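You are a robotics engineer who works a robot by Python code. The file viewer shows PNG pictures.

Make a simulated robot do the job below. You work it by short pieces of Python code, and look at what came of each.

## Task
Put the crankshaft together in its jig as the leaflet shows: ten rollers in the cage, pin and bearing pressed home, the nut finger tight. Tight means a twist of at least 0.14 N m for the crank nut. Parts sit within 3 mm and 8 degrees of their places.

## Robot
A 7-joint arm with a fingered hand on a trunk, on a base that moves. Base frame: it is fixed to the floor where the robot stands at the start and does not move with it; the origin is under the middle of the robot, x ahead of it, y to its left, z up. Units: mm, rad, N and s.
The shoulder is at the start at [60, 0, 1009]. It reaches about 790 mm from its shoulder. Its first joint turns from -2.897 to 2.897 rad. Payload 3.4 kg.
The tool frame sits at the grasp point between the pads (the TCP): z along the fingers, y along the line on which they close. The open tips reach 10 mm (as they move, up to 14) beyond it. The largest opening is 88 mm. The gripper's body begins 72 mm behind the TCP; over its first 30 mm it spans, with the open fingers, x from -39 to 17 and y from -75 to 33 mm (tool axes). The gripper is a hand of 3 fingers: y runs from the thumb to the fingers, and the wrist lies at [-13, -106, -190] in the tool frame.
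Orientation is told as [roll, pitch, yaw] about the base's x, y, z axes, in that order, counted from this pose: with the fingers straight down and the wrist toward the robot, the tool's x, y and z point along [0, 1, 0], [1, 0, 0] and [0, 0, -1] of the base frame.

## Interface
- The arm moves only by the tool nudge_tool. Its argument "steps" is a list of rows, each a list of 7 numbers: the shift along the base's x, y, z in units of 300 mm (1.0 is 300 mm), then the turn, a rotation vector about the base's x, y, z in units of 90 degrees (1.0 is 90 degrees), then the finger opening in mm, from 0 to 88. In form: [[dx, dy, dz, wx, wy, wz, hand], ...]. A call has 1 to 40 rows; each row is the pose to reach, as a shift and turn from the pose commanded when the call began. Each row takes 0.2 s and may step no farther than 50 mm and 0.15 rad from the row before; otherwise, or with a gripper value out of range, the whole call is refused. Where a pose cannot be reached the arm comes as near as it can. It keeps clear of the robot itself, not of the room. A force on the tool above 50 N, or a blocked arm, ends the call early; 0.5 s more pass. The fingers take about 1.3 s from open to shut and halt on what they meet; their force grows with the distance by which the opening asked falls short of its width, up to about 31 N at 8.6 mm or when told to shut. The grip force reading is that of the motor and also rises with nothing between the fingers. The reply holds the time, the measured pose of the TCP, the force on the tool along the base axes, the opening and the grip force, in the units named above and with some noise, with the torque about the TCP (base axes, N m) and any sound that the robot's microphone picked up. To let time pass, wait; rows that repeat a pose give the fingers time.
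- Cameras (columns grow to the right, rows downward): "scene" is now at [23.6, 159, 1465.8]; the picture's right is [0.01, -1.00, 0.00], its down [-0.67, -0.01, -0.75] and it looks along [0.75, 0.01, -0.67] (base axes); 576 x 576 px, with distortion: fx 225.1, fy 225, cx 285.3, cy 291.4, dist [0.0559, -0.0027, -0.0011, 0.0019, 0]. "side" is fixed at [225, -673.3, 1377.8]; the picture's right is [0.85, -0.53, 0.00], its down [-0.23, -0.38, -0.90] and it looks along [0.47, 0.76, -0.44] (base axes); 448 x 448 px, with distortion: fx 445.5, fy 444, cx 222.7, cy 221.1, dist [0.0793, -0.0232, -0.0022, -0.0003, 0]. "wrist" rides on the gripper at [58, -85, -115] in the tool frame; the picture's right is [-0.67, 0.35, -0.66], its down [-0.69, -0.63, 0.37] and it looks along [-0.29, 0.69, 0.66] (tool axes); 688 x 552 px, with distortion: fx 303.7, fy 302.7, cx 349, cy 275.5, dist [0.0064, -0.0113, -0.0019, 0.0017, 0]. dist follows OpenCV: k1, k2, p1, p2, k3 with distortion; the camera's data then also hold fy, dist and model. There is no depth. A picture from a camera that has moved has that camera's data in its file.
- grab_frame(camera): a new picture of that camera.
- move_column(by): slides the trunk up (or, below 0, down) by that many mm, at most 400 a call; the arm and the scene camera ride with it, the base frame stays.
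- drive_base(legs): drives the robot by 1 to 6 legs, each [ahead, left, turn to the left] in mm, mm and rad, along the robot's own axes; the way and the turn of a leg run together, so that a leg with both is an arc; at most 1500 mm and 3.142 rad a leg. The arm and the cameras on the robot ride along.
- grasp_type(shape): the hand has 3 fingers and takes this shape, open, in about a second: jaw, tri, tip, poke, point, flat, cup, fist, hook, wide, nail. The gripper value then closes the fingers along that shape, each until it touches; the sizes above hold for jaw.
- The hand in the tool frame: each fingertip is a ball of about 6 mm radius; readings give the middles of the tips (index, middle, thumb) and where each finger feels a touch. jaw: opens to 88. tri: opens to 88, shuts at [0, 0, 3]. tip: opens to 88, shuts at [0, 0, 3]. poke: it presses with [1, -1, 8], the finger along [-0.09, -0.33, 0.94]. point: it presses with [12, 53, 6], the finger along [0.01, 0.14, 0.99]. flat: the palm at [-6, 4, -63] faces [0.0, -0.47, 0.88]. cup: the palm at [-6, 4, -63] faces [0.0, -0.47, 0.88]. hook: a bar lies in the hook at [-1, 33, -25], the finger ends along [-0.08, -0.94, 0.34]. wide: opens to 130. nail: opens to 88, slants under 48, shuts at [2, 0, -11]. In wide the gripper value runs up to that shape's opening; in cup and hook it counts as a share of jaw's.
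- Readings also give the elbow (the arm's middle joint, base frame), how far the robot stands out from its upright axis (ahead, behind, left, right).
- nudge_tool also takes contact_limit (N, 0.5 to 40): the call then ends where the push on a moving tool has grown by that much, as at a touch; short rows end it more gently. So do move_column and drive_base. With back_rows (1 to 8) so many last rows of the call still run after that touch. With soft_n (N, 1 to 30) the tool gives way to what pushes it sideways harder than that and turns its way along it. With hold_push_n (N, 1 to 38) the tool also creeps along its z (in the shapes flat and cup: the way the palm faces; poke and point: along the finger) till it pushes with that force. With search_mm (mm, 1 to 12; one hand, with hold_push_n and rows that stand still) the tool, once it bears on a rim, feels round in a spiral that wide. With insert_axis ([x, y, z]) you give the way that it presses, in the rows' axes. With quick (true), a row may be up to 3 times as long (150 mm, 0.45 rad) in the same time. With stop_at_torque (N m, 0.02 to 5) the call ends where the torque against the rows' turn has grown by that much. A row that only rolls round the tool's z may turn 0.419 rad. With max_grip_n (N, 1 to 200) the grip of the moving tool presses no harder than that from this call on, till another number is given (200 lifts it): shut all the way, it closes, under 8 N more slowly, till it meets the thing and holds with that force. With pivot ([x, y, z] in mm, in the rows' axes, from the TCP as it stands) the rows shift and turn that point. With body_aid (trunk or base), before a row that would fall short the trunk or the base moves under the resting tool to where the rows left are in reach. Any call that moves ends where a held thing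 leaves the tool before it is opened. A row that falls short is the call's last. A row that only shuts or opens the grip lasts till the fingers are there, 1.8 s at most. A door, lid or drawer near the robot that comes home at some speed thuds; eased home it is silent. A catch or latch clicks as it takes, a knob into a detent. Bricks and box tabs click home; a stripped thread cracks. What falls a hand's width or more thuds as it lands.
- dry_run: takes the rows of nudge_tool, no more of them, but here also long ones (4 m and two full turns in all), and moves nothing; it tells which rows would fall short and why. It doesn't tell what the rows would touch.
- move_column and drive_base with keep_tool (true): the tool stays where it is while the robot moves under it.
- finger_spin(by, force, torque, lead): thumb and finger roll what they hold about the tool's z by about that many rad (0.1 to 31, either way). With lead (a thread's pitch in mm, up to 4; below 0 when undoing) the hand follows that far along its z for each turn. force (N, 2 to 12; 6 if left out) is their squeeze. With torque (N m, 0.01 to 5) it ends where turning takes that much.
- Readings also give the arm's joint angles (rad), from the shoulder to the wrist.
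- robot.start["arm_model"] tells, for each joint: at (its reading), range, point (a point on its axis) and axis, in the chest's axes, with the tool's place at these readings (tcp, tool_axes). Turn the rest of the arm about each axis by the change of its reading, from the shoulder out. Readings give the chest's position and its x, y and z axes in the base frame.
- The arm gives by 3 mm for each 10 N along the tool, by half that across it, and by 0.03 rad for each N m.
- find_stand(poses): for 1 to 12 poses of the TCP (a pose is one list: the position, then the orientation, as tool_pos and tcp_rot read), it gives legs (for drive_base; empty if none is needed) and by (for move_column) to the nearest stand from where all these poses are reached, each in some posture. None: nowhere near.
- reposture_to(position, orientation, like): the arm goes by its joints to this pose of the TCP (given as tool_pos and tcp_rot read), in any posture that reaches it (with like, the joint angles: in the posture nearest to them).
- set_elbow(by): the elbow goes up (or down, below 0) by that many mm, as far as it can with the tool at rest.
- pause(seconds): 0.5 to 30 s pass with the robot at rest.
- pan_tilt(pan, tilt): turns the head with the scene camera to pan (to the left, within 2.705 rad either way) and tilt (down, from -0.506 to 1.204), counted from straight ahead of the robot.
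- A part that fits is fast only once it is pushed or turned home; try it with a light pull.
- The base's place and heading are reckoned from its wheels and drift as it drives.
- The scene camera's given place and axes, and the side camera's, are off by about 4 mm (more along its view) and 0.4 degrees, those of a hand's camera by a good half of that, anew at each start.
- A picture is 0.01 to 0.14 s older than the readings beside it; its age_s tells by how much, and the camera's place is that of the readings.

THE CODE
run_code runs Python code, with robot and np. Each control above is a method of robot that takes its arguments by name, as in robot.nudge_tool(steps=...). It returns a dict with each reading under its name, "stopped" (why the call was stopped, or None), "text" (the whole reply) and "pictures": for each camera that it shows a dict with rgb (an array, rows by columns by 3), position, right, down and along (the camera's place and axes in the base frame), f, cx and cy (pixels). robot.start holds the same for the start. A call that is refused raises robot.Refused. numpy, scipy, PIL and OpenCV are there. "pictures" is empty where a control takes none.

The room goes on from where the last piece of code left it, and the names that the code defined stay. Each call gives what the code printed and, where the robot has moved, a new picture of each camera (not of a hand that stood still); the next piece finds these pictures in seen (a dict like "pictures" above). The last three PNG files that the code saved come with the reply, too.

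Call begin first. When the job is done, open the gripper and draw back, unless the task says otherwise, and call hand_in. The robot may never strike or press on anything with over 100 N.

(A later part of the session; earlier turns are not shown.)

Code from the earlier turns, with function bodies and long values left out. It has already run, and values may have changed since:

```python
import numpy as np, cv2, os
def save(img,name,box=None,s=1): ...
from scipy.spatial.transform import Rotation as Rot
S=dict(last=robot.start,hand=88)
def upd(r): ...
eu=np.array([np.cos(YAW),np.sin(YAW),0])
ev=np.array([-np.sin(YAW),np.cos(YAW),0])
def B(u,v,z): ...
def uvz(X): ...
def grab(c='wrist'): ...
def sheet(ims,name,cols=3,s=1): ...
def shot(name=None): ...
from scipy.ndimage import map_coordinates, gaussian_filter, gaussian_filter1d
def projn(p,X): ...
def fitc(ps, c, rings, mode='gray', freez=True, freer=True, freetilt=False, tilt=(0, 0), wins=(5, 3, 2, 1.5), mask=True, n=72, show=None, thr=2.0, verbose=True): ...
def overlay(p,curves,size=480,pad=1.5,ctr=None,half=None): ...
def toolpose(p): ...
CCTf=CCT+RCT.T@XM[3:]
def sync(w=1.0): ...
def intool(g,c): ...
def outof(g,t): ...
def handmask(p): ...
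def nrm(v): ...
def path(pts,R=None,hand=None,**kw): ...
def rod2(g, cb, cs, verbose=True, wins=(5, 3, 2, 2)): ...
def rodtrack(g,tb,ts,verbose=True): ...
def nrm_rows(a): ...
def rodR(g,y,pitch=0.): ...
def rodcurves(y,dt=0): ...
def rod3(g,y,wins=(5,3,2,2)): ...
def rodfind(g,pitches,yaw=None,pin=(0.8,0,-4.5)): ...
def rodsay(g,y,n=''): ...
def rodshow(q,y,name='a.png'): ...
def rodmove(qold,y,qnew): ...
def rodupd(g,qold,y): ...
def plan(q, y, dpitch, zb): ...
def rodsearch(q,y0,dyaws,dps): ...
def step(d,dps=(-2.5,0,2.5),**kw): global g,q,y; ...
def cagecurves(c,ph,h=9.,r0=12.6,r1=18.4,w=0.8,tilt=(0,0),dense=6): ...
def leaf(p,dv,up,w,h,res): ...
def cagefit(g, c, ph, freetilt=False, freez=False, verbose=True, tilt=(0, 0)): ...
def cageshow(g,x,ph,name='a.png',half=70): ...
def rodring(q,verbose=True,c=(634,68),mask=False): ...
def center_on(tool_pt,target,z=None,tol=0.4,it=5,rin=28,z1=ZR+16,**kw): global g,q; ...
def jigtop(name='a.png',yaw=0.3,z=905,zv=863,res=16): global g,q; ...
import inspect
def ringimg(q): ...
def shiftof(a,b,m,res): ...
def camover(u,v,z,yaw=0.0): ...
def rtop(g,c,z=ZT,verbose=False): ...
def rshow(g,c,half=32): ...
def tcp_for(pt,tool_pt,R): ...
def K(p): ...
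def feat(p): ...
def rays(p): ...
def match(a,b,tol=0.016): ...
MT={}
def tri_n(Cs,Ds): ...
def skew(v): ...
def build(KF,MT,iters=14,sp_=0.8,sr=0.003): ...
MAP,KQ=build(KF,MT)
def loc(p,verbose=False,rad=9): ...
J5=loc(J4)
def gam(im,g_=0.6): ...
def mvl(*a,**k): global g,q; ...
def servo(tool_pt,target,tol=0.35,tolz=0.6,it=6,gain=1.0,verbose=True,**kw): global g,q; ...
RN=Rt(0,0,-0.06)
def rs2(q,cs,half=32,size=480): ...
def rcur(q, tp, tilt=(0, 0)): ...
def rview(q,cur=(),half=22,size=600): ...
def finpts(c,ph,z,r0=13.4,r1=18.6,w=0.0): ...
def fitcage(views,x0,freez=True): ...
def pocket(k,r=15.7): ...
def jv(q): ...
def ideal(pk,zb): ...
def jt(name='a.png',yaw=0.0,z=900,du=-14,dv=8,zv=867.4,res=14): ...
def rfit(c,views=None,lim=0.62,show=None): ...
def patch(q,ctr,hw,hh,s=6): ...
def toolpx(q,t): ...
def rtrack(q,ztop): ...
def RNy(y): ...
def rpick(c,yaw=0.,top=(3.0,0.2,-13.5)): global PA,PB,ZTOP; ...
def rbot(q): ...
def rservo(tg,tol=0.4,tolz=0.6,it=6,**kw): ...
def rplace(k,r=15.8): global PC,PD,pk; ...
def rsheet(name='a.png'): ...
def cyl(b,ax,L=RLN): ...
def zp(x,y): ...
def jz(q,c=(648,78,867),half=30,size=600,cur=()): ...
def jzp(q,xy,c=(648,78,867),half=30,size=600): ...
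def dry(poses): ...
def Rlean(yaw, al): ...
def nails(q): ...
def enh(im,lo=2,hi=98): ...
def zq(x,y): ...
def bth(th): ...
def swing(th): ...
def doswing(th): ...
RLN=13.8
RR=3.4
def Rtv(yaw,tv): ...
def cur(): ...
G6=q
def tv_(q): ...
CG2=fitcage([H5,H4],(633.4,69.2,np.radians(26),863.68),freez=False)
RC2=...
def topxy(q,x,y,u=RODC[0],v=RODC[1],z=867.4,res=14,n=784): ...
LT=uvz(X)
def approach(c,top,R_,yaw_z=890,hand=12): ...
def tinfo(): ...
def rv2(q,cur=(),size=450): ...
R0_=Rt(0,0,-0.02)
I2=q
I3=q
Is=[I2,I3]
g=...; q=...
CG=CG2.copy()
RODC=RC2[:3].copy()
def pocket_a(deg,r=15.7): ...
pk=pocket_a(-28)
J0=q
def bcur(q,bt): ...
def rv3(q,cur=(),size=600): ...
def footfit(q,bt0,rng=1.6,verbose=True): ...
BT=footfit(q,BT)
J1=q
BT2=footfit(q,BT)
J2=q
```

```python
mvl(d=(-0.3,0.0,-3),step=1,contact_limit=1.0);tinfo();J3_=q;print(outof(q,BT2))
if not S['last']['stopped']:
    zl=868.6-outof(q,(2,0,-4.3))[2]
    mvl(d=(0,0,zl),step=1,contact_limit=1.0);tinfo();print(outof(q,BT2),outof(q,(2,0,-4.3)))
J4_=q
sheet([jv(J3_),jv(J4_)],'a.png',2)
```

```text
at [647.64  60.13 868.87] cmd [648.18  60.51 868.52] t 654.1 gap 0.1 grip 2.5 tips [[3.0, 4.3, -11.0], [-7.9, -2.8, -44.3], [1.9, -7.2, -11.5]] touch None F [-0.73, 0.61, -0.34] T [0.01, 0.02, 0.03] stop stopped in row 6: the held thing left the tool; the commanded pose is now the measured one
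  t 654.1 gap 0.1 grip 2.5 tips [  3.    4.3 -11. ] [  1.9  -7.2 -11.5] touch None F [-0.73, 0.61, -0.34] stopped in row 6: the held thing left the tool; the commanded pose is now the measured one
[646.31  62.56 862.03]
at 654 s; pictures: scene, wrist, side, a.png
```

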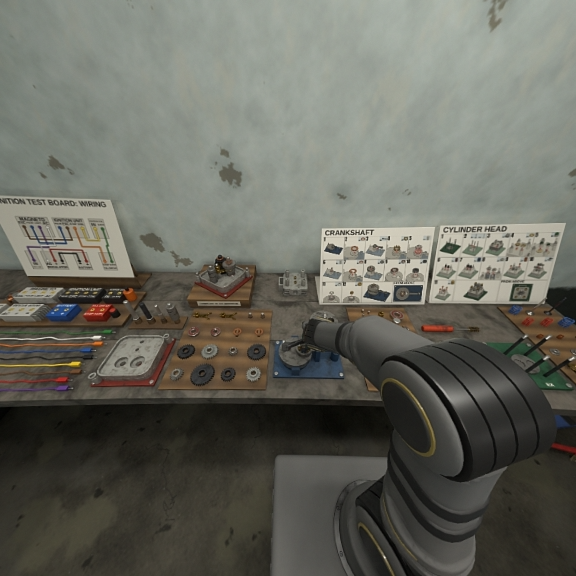

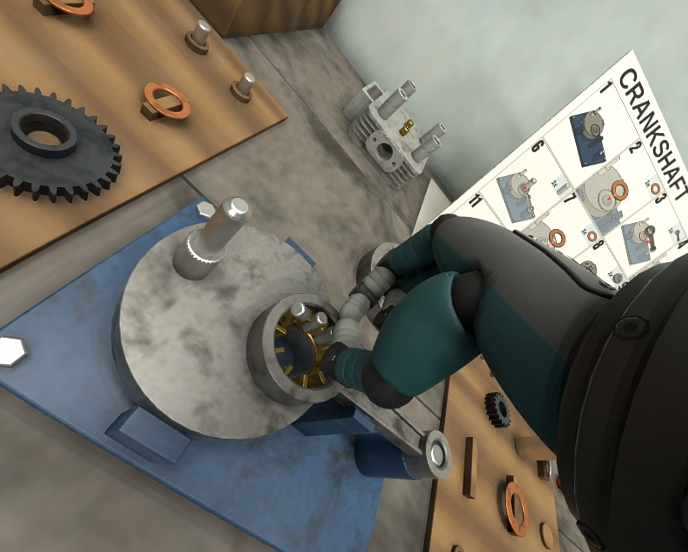

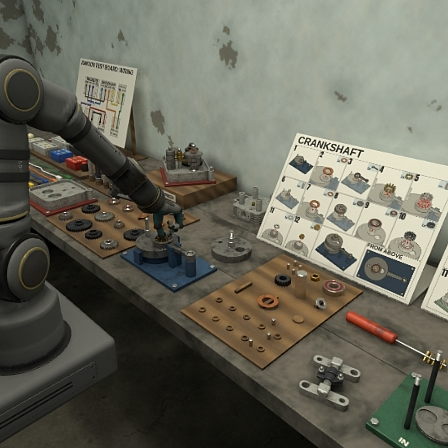

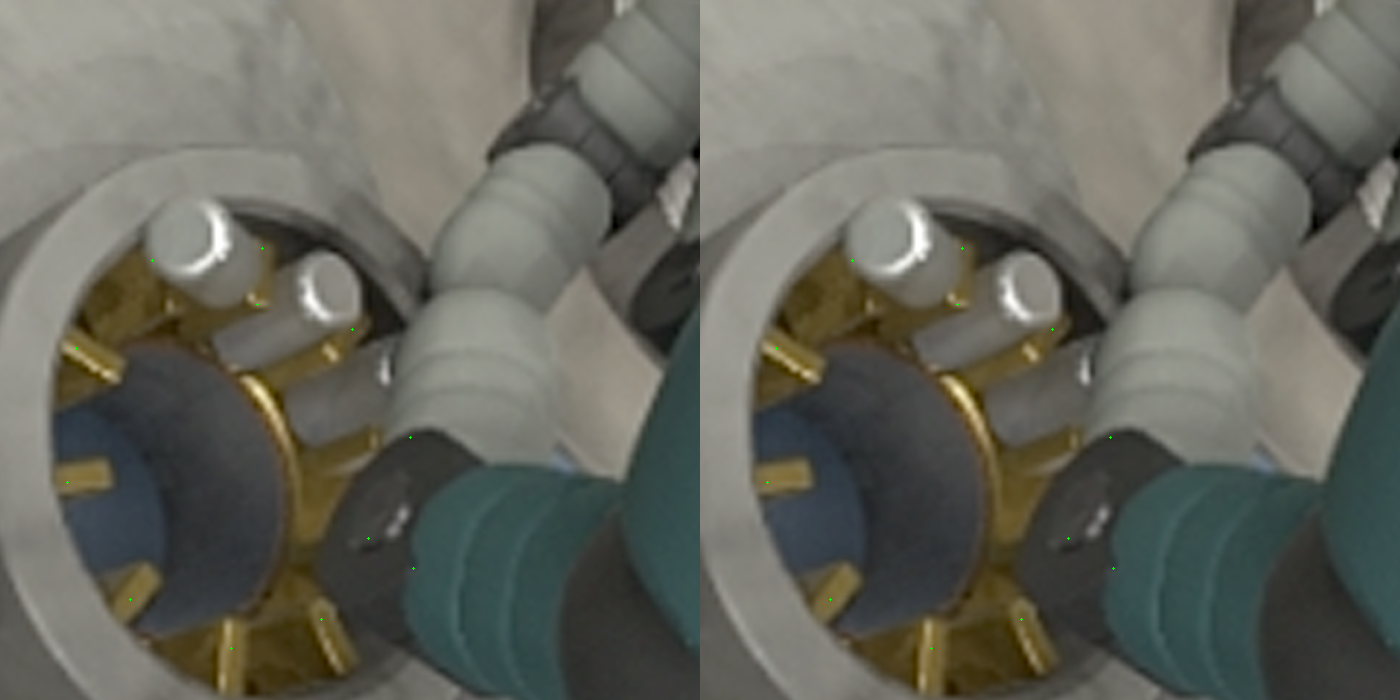

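```python
mvl(hand=12,max_grip_n=20)
mvl(d=(0,0,25),step=8)
jt('b.png');K0=q
new=[K0]
for yw,al,p_ in ((0.35,-0.15,(645,80,900)),(0.7,0.35,(640,78,900)),(0.7,0,(660,95,905)),(0.95,-0.2,(645,85,905)),(0.7,-0.38,(625,80,905)),(0.7,-0.38,(641,85,892))):
    R_=Rot.from_rotvec(al*(np.cos(yw)*eu+np.sin(yw)*ev)).as_matrix()@Rtv(yw,-0.02)
    mvl(p_,R_);new.append(q);print(q['nin'],q['sig'])
src=inspect.getsource(build).replace("pw=np.r_[[1/sp_**2]*3,[1/sr**2]*3]","pw=np.c_[np.repeat(1/sp_[:,None]**2,3,1),np.repeat(1/sr[:,None]**2,3,1)]").replace("U+=np.diag(pw)[None]","U+=pw[:,:,None]*np.eye(6)[None]").replace("def build(","def build2(")
exec(src)
def extend(new):
    global KQ,MAP
    n0=len(KQ);A=KQ+[feat(k) for k in new]
    for j in range(n0,len(A)):
        for i in range(j):
            if np.linalg.norm(A[i]['position']-A[j]['position'])<170: MT[i,j]=match(A[i],A[j],tol=0.008)
    MAP,KQ=build2(A,MT,sp_=np.r_[[0.02]*n0,[0.8]*len(new)],sr=np.r_[[1e-4]*n0,[0.003]*len(new)])
    print([np.round(np.linalg.norm(toolpose(a)[0]-toolpose(b)[0]),2) for a,b in zip(A[n0:],KQ[n0:])])
extend(new+[G6,J0,J5])
q=loc(g,True);save(jz(q,c=(643,81,867),half=40,size=700),'a.png')
```

```text
202 0.08351233014014585
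95 0.1779011147764767
114 0.119378734915419
115 0.15692558292631895
120 0.16639411605582058
112 0.11830412484013633
pts 2675 obs 13824 of 17029 med px 0.17
[np.float64(0.09), np.float64(0.03), np.float64(0.07), np.float64(0.08), np.float64(0.05), np.float64(0.44), np.float64(0.08), np.float64(0.04), np.float64(0.01), np.float64(0.07)]
loc in 412/453 sig 0.04 d [ 0.62 -0.78 -0.43]
at 666 s; pictures: scene, wrist, side, b.png, a.png
```

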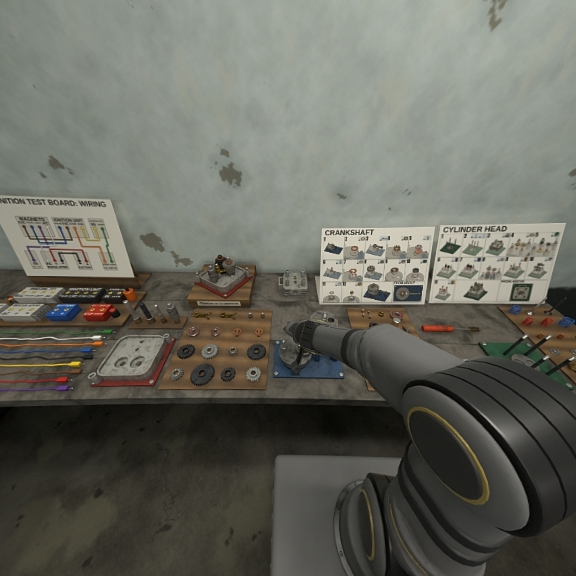

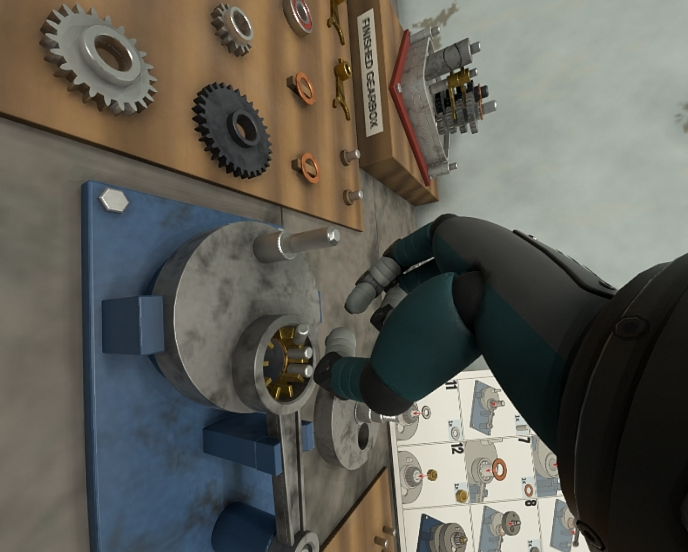

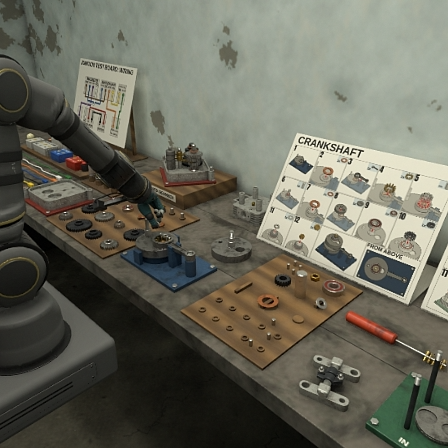

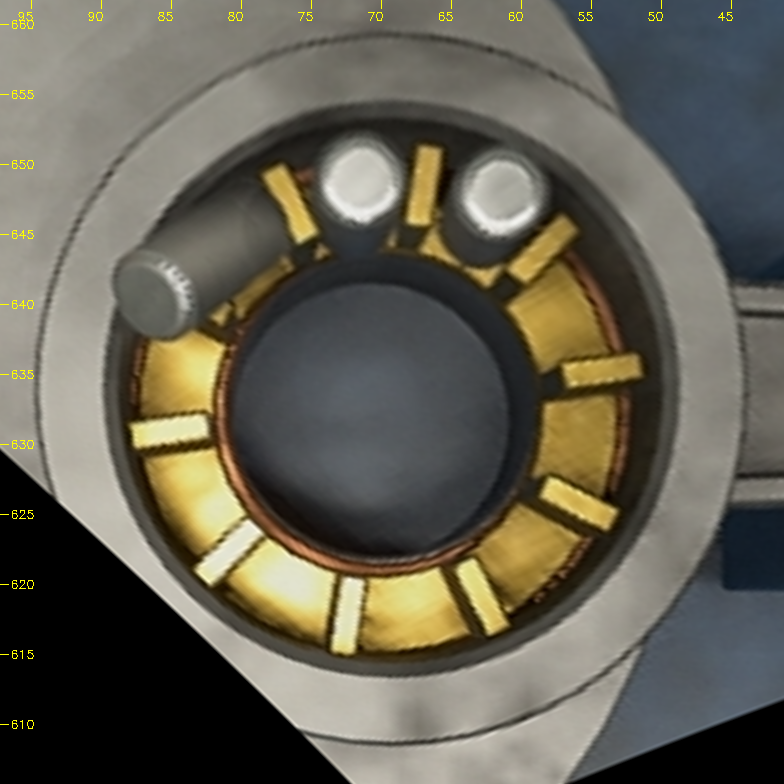

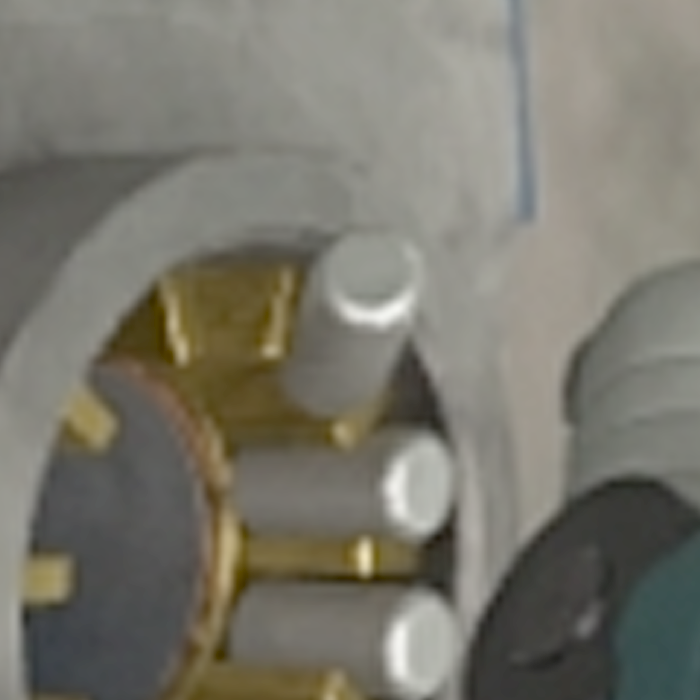

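```python
VW=[KQ[23+i] for i in (0,1,2,3,4,6)]
def cylfit(views,b,t):
    ims=[np.log(gaussian_filter(v_['rgb'].astype(float),(0.5,0.5,0))+12) for v_ in views];hm=[handmask(v_) for v_ in views]
    def curves(v_,t,ax):
        b=t-RLN*ax;cam=uvz(v_['position']);w=cam-(t+b)/2;w-=(w@ax)*ax;w/=np.linalg.norm(w);s=np.cross(ax,w)
        L=np.linspace(3.5,RLN-1.2,12)[:,None];o=[b+L*ax+RR*s,b+L*ax-RR*s]
        th=np.linspace(0,2*np.pi,25)[:-1,None];o.append(t+(RR-0.9)*(np.cos(th)*w+np.sin(th)*s))
        return [projn(v_,np.array([B(*p_) for p_ in c_])) for c_ in o]
    def sc(x):
        t=x[:3];ax=np.array([x[3]/10,x[4]/10,1.]);ax/=np.linalg.norm(ax);s=0
        for v_,im in zip(views,ims):
            for a in curves(v_,t,ax):
                tt=np.gradient(a,axis=0);n=np.c_[tt[:,1],-tt[:,0]];n/=np.linalg.norm(n,axis=1)[:,None]
                d=np.stack([map_coordinates(im[...,c],(a+0.6*n).T[::-1],order=1)-map_coordinates(im[...,c],(a-0.6*n).T[::-1],order=1) for c in range(3)],1)
                s+=np.sum(np.sqrt(np.linalg.norm(d,axis=1)+0.02))
        return -s
    from scipy.optimize import minimize
    ax=t-b;x=np.r_[t,10*ax[:2]/ax[2]]
    so=minimize(sc,x,method='Nelder-Mead',options=dict(initial_simplex=x+np.r_[np.zeros((1,5)),np.diag([.3,.3,.3,.8,.8])],xatol=0.02,fatol=0.01));x=so.x
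    ax=np.array([x[3]/10,x[4]/10,1.]);ax/=np.linalg.norm(ax);return x[:3]-RLN*ax,x[:3],ax
b,LT,ax=cylfit(VW,np.array([646.2,79.0,862.0]),LT)
print(b,LT,'tilt',np.degrees(np.arccos(ax[2])),'head',np.degrees(np.arctan2(ax[1],ax[0])))
sheet([jz(t_,c=(643,82,867),half=24,size=500,cur=cyl(b,ax,RLN)) for t_ in VW],'a.png',3)
```

```text
[646.61  79.04 862.54] [639.44  86.41 871.75] tilt 48.15449335692243 head 134.19478776979548
at 666 s; pictures: a.png
```

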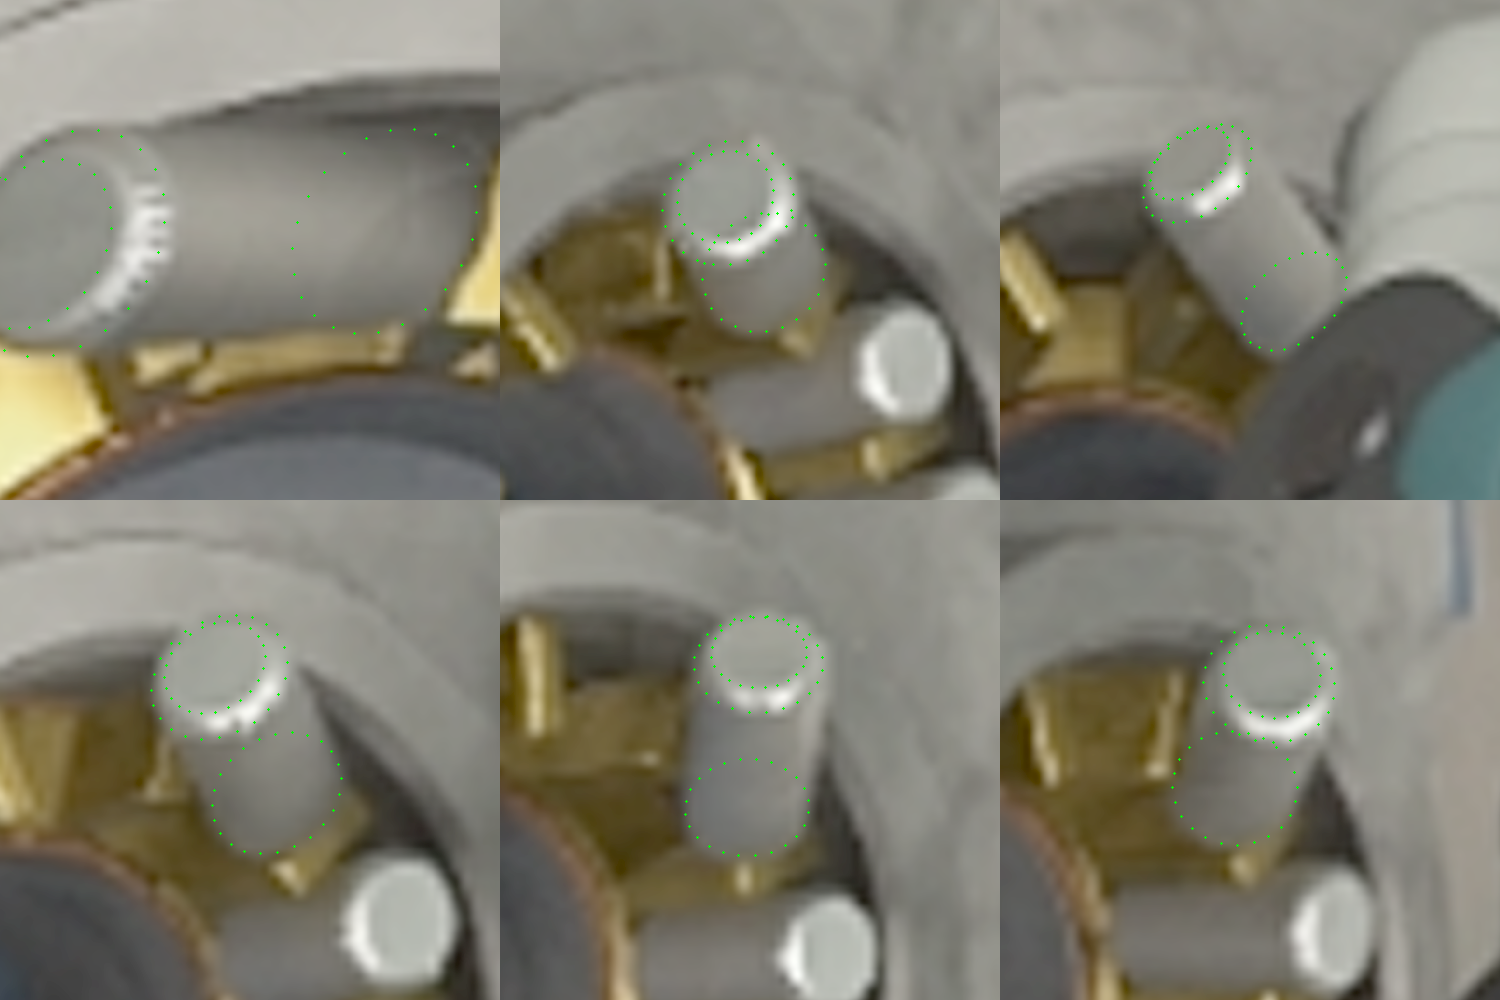

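```python
LT=np.array([639.55,86.4,871.7]);ax=(LT-b)/np.linalg.norm(LT-b)
YL=np.radians(44);kax=np.array([np.cos(YL),np.sin(YL),0])
RA=Rot.from_rotvec(B(*kax)*np.radians(-26)).as_matrix()@Rtv(YL,-0.05)
NP=np.array([2.0,-1.9,-5.15]);P0=LT-3.2*ax;print(P0)
mvl(tcp_for(P0+[0,0,20],NP,RA),RA,hand=11,max_grip_n=20)
servo(NP,P0+[0,0,10],tol=0.7,tolz=1.5,it=3,step=5,gain=0.9)
mvl(d=P0+[0,0,2.5]-outof(q,NP),step=3,contact_limit=1)
servo(NP,P0+[0,0,2],tol=0.4,tolz=0.8,it=4,gain=0.8,contact_limit=1.2)
e=servo(NP,P0,tol=0.35,tolz=0.35,it=8,gain=0.7,contact_limit=1.2);F0=q;tinfo()
print('top in tool',intool(q,LT))
sheet([jz(q,c=(641,85,869),cur=cyl(b,ax,RLN)+nails(q),size=700)],'a.png',1)
```

```text
[641.2   84.68 869.56]
  err [-0.04 -0.56 -9.34] sig 0.04
  err [-0.62  1.28 -1.76] sig 0.04
  err [-0.67 -0.56 -0.15] sig 0.05
  err [-0.3   0.75  0.05] sig 0.05
  err [ 0.03 -0.58 -0.57] sig 0.05
  err [ 0.48  0.78 -0.32] sig 0.05
  err [-0.08 -0.08 -0.03] sig 0.05
  err [-0.08 -0.08 -2.03] sig 0.05
  err [ 0.33  0.24 -0.76] sig 0.05
  err [-0.34 -0.68  0.49] sig 0.05
  err [ 0.2  -0.46 -0.16] sig 0.05
  err [-0.48  0.81  0.1 ] sig 0.05
  err [ 0.4   0.18 -0.45] sig 0.05
  err [ 0.39 -0.27  0.04] sig 0.05
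  err [ 0.33 -0.28 -0.  ] sig 0.05
  err [-0.29 -0.01  0.22] sig 0.05
  t 682.7 gap 12.0 grip 0.1 tips [  3.1  12.  -10.3] [  2.1 -12.2 -11.5] touch None F [0.0, 0.17, -0.21] 
top in tool [ 3.28 -1.93 -8.4 ]
at 683 s; pictures: scene, wrist, side, a.png
```

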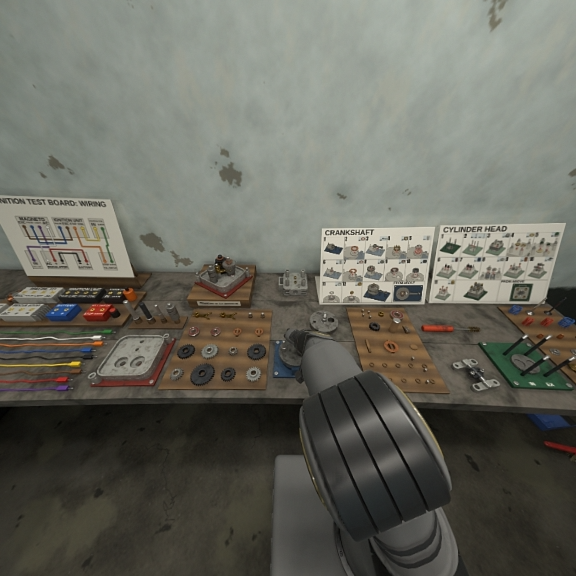

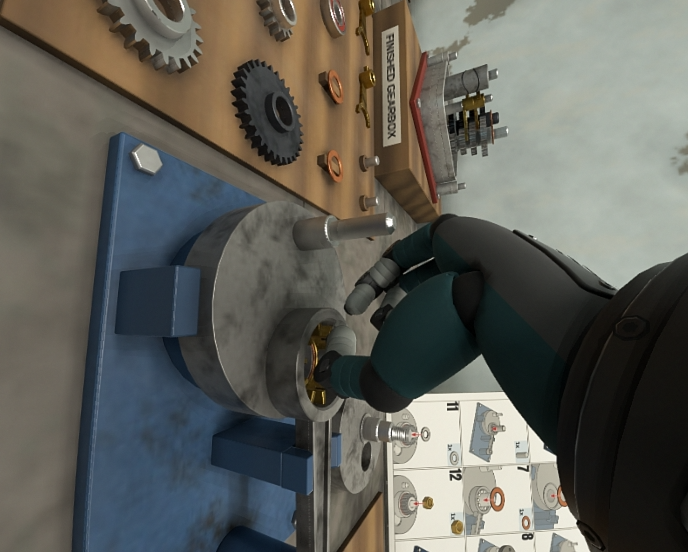

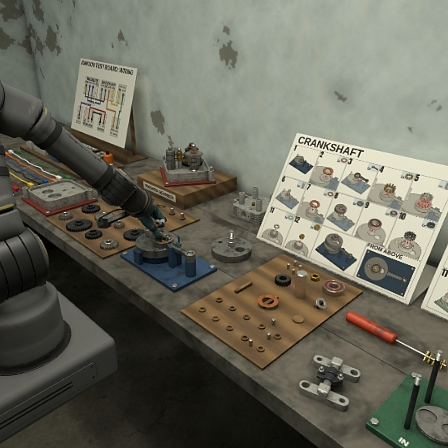

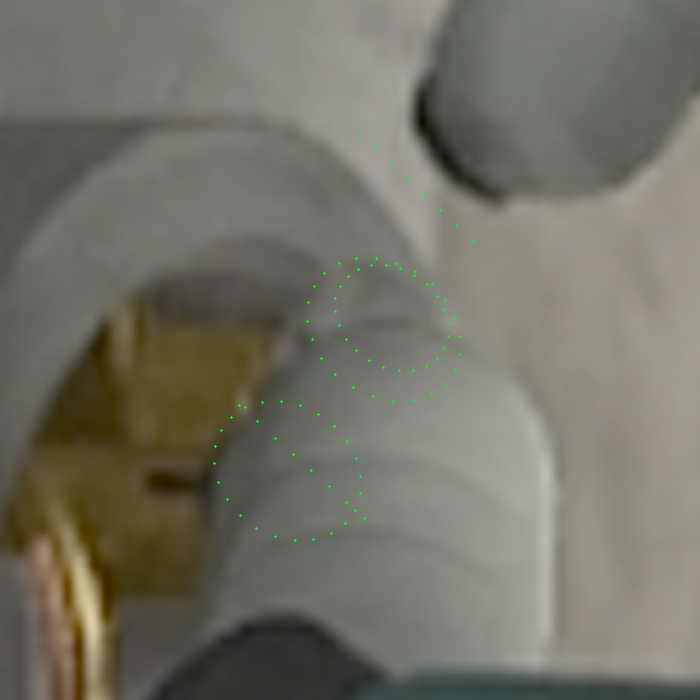

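```python
pc=np.r_[pocket_a(44),863.7];tdir=np.array([-np.sin(YL),np.cos(YL),0]);b0=b.copy();TH0=48.0
def bth(th):
    s=np.interp(th,[0,10,25,35,48],[0,-0.15,-0.64,-1.3,-2.23]);z=np.interp(th,[0,10,25,35,42,48],[-1.5,-1.0,-0.6,-0.5,-0.5,-1.2])
    return pc+s*tdir+[0,0,z]+(b0-(pc-2.23*tdir+[0,0,-1.2]))*np.clip(th/48,0,1)
mvl(hand=0,max_grip_n=1.6,hold=1);tinfo();F1=q
L=S['last'];tc=L.get('touch')
if not (tc and tc[0] and tc[2]):
    mvl(hand=0,hold=2);tinfo();F1=q;tc=S['last'].get('touch')
ok=bool(tc and tc[0] and tc[2])
if ok:
    print([outof(q,t) for t in tc if t])
    TP0=uvz(toolpose(q)[0]);rows=[]
    for th in np.linspace(48,6,9)[1:]:
        a_=np.radians(TH0-th);Rb=Rot.from_rotvec(kax*a_).as_matrix();dp=B(*(bth(th)+Rb@(TP0-b0)-TP0));dw=B(*kax)*a_
        rows.append([float(x) for x in list(dp/300)+list(dw/(np.pi/2))+[0]])
    rows+=[rows[-1]]
    r=upd(robot.nudge_tool(steps=rows));S['cp']=S['cp']+dp;S['cR']=Rot.from_rotvec(dw).as_matrix()@S['cR']
    g=sync(1.0 if r['stopped'] else 0.25);q=loc(g);tinfo();print('tcp err',TP0+uvz(dp)-uvz(toolpose(q)[0]))
F2=q
sheet([jz(t_,c=(643,82,868),size=700) for t_ in (F1,F2)],'a.png',2)
```

```text
t 683.7 gap 1.9 grip 1.8 tips [  3.    5.3 -11.6] [  3.   -8.7 -12.3] touch [[2.4, 1.6, -5.9], None, [1.8, -6.4, -6.0]] F [-0.14, -0.11, 0.55] 
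[array([643.31,  87.52, 870.08]), array([638.05,  81.46, 870.06])]
  t 685.0 gap 1.1 grip 1.4 tips [  3.    5.3 -11.6] [  1.7  -7.8 -11.1] touch None F [0.4, 0.4, -0.3] stopped in row 5: the held thing left the tool; the commanded pose is now the measured one
tcp err [ 0.75 -1.37  0.12]
Traceback (most recent call last):
  File "code144", line 20, in <module>
    sheet([jz(t_,c=(643,82,868),size=700) for t_ in (F1,F2)],'a.png',2)
           ~~^^^^^^^^^^^^^^^^^^^^^^^^^^^^
  File "code114", line 3, in jz
    def jz(q,c=(648,78,867),half=30,size=600,cur=()): return gam(overlay(q,list(cur) or [np.zeros((1,3))],size=size,half=half,ctr=projn(q,B(*c))),0.6)
                                                                 ~~~~~~~^^^^^^^^^^^^^^^^^^^^^^^^^^^^^^^^^^^^^^^^^^^^^^^^^^^^^^^^^^^^^^^^^^^^^^^^^
  File "code13", line 62, in overlay
    for a in (q-ctr)*s+size/2: cv2.circle(im,(int(round(a[0])),int(round(a[1]))),1,(0,255,0),-1)
                               ~~~~~~~~~~^^^^^^^^^^^^^^^^^^^^^^^^^^^^^^^^^^^^^^^^^^^^^^^^^^^^^^^
cv2.error: OpenCV(4.12.0) :-1: error: (-5:Bad argument) in function 'circle'
> Overload resolution failed:
>  - Can't parse 'center'. Sequence item with index 0 has a wrong type
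>  - Can't parse 'center'. Sequence item with index 0 has a wrong type
at 685 s; pictures: scene, wrist, side
```

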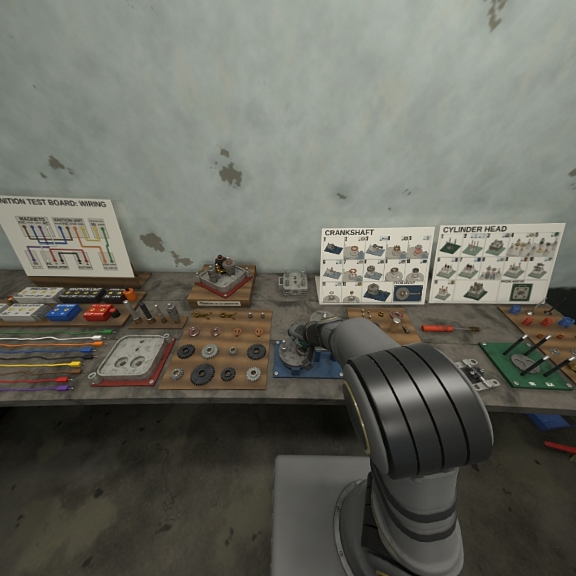

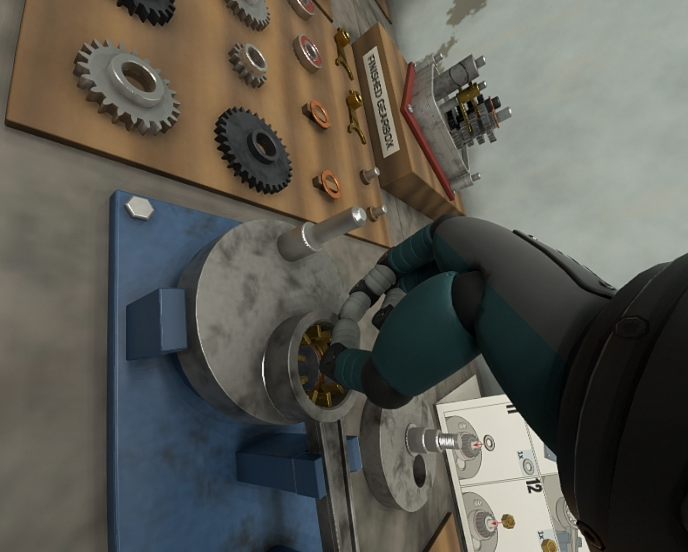

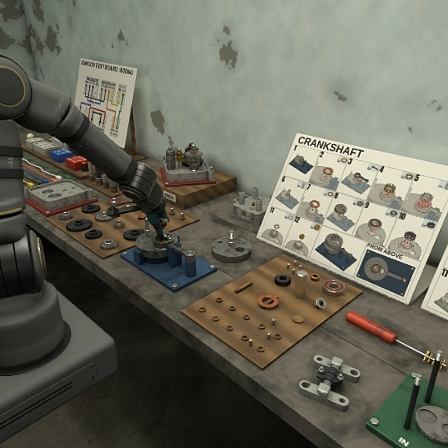

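```python
def crop_(q,ctr,half,size):
    s=size/2/half;return cv2.warpAffine(q['rgb'],np.array([[s,0,size/2-s*ctr[0]],[0,s,size/2-s*ctr[1]]]),(size,size),flags=cv2.INTER_CUBIC)
_ov=overlay
def overlay(p,curves,size=480,pad=1.5,ctr=None,half=None):
    cs=[c for c in curves if np.abs(c).sum()>0]
    return _ov(p,cs,size,pad,ctr,half) if cs else crop_(p,ctr,half,size)
print('rot done',np.degrees(Rot.from_matrix(toolpose(F2)[1]@toolpose(F1)[1].T).magnitude()),outof(F2,NP))
sheet([jz(t_,c=(643,82,868),size=700) for t_ in (F1,F2)],'a.png',2)
sd=grab('side');save(sd['rgb'],'b.png',(135,205,205,265),12)
```

```text
rot done 14.848584131754876 [641.79  84.26 871.75]
at 685 s; pictures: a.png, b.png
```

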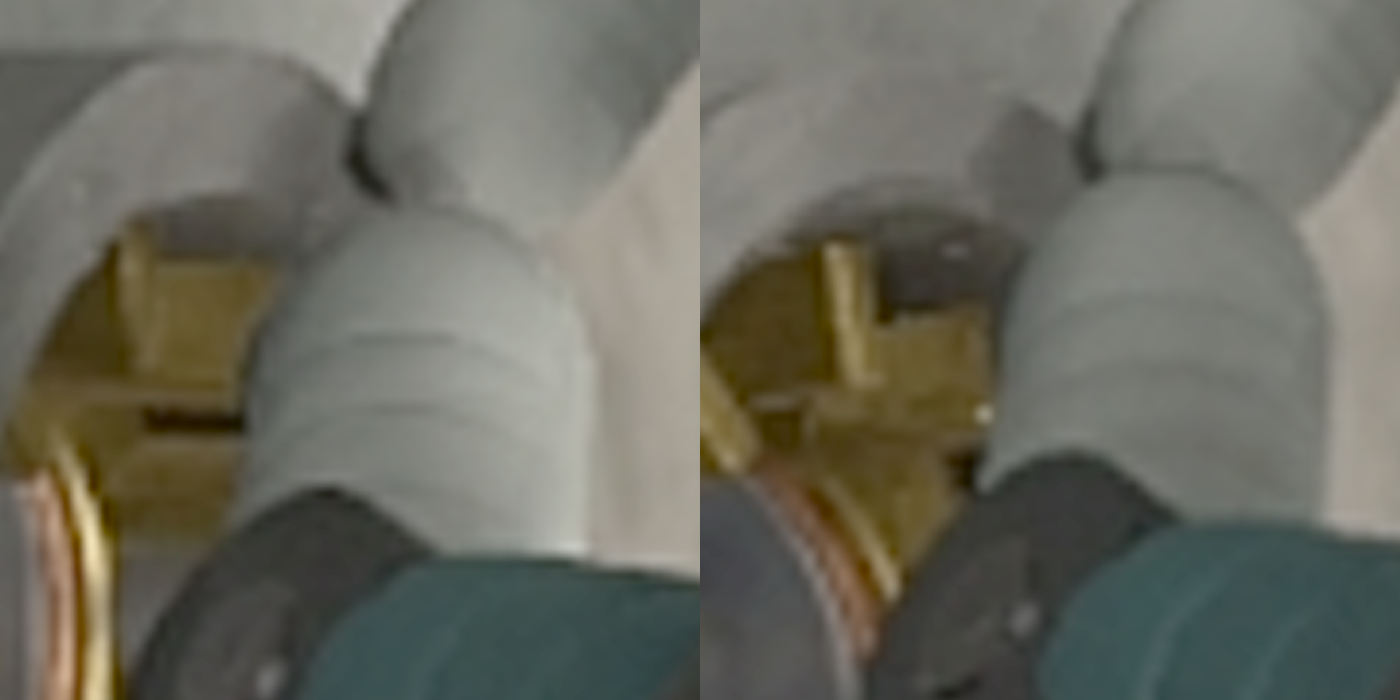

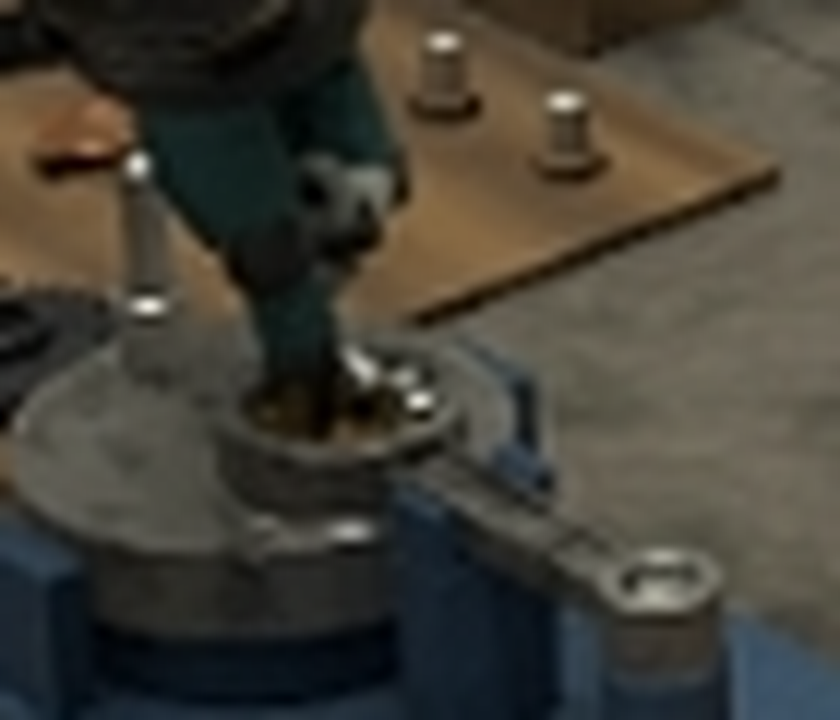

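```python
mvl(d=(0.6,-0.6,2.5),step=0.7);L1=q;tinfo()
mvl(d=(3,-3,7),step=2);L2=q
mvl(d=(0,0,20),step=8);L3=q
mvl((680,60,905),RN)
jt('b.png');L4=q
sheet([jz(t_,c=(643,82,867)) for t_ in (L1,L2,L3)],'a.png',3)
```

```text
t 686.3 gap 1.1 grip 1.4 tips [  3.    5.3 -11.6] [  2.4  -7.4 -12. ] touch None F [0.11, -0.01, 0.02]
at 692 s; pictures: scene, wrist, side, b.png, a.png
```

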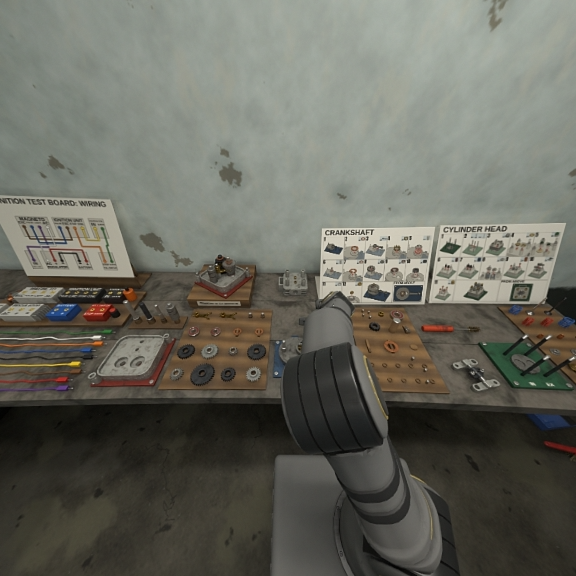

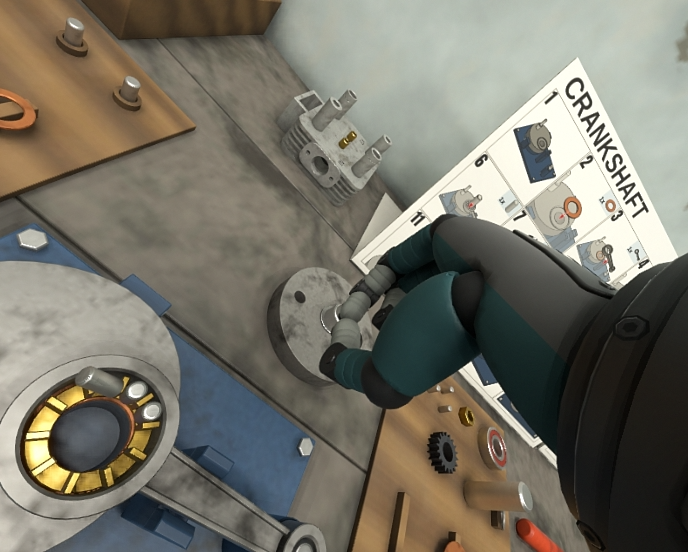

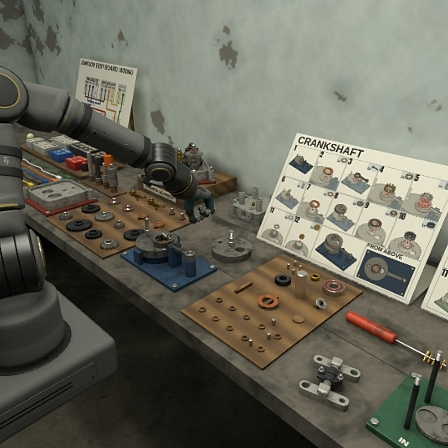

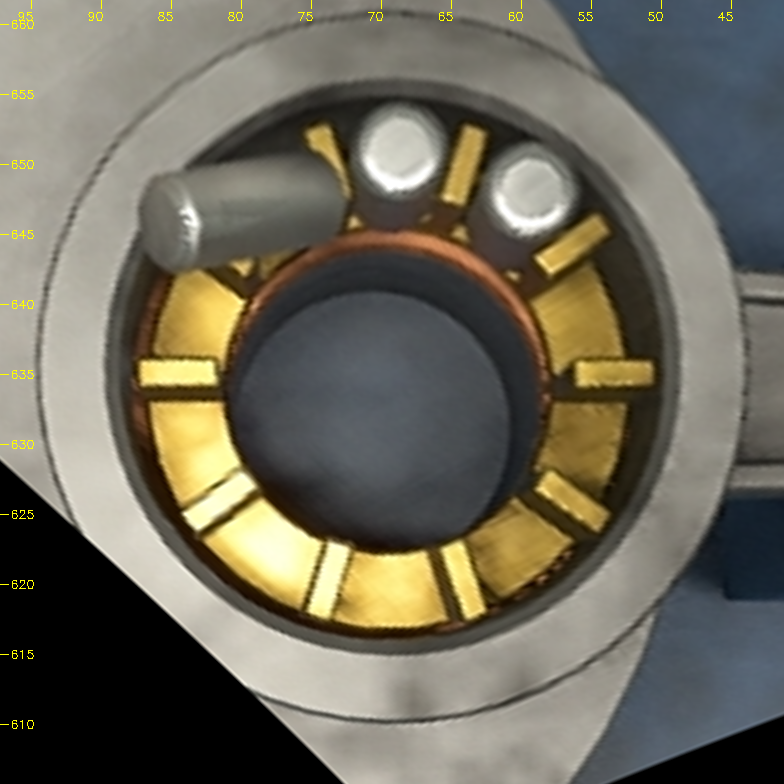

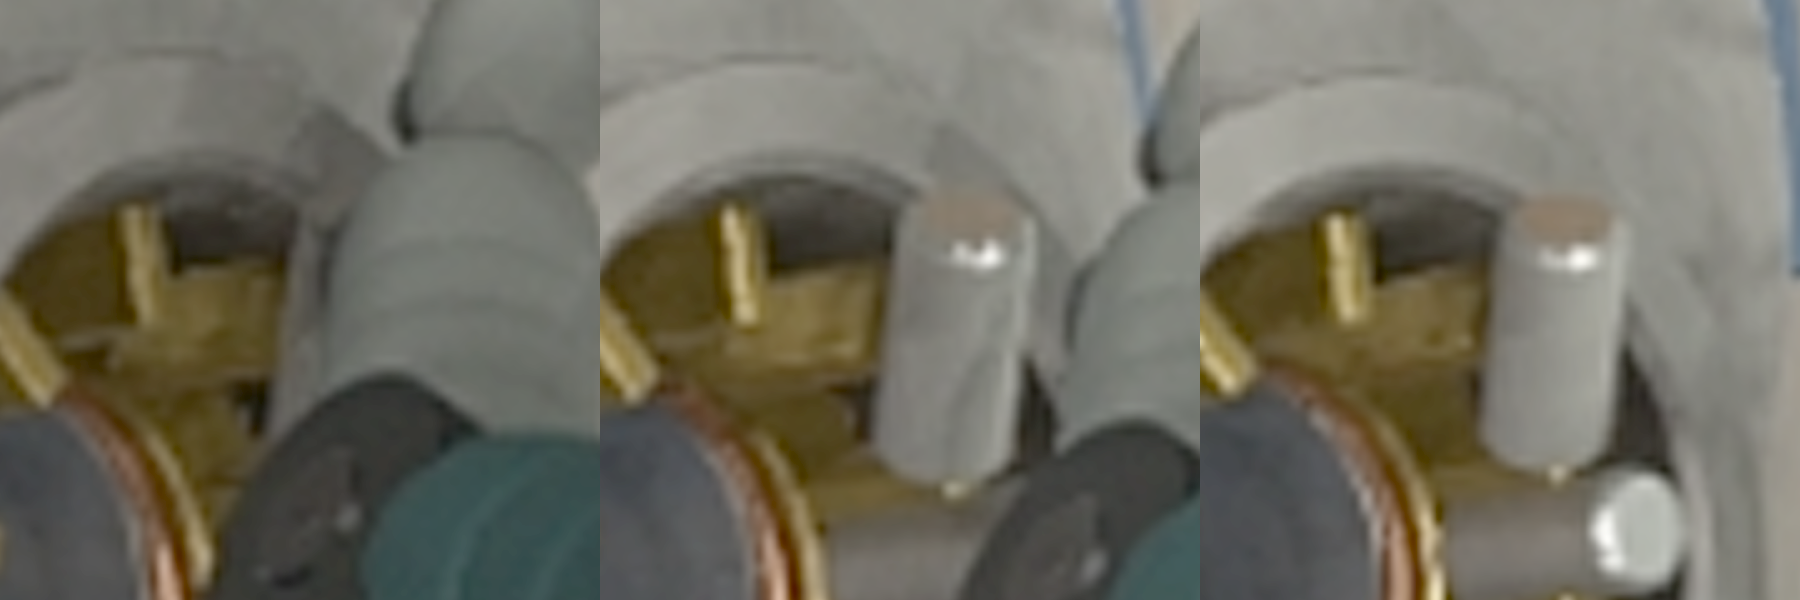

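```python
mvl((690,10,900),RN);L5=q
mvl((655,75,897),Rtv(0.2,-0.12),hand=12,max_grip_n=20);L6=q
VW=[L2,L3,L4,L5,L6]
CG=fitcage([L4,L5],(635.1,69.0,np.radians(18),863.68),freez=False);print(CG,np.degrees(CG[2]))
RODC=fitc([L4,L5,L6],(635.3,69.1,867.4),[(25.1,1,0,'near'),(20.5,-1,0,'near')],freez=False,freer=False,wins=(3,2,1.5),mask=False)[:3]
b,LT,ax=cylfit(VW,np.array([647.6,73.7,863.5]),np.array([645.3,85.5,870.3]))
print(b,LT,'tilt',np.degrees(np.arccos(ax[2])),'head',np.degrees(np.arctan2(ax[1],ax[0])))
sheet([jz(t_,c=(646,80,867),half=26,size=500,cur=cyl(b,ax,RLN)) for t_ in VW],'a.png',3)
```

```text
[635.54  68.67   0.31 863.68] 17.92292730459994
c [635.49  69.18 867.4 ] tilt [0. 0.] dia [50.2 41. ] n 202 med 0.25
[648.68  74.93 863.21] [644.76  85.6  871.03] tilt 55.492256943692 head 110.16727326888733
at 695 s; pictures: scene, wrist, side, a.png
```

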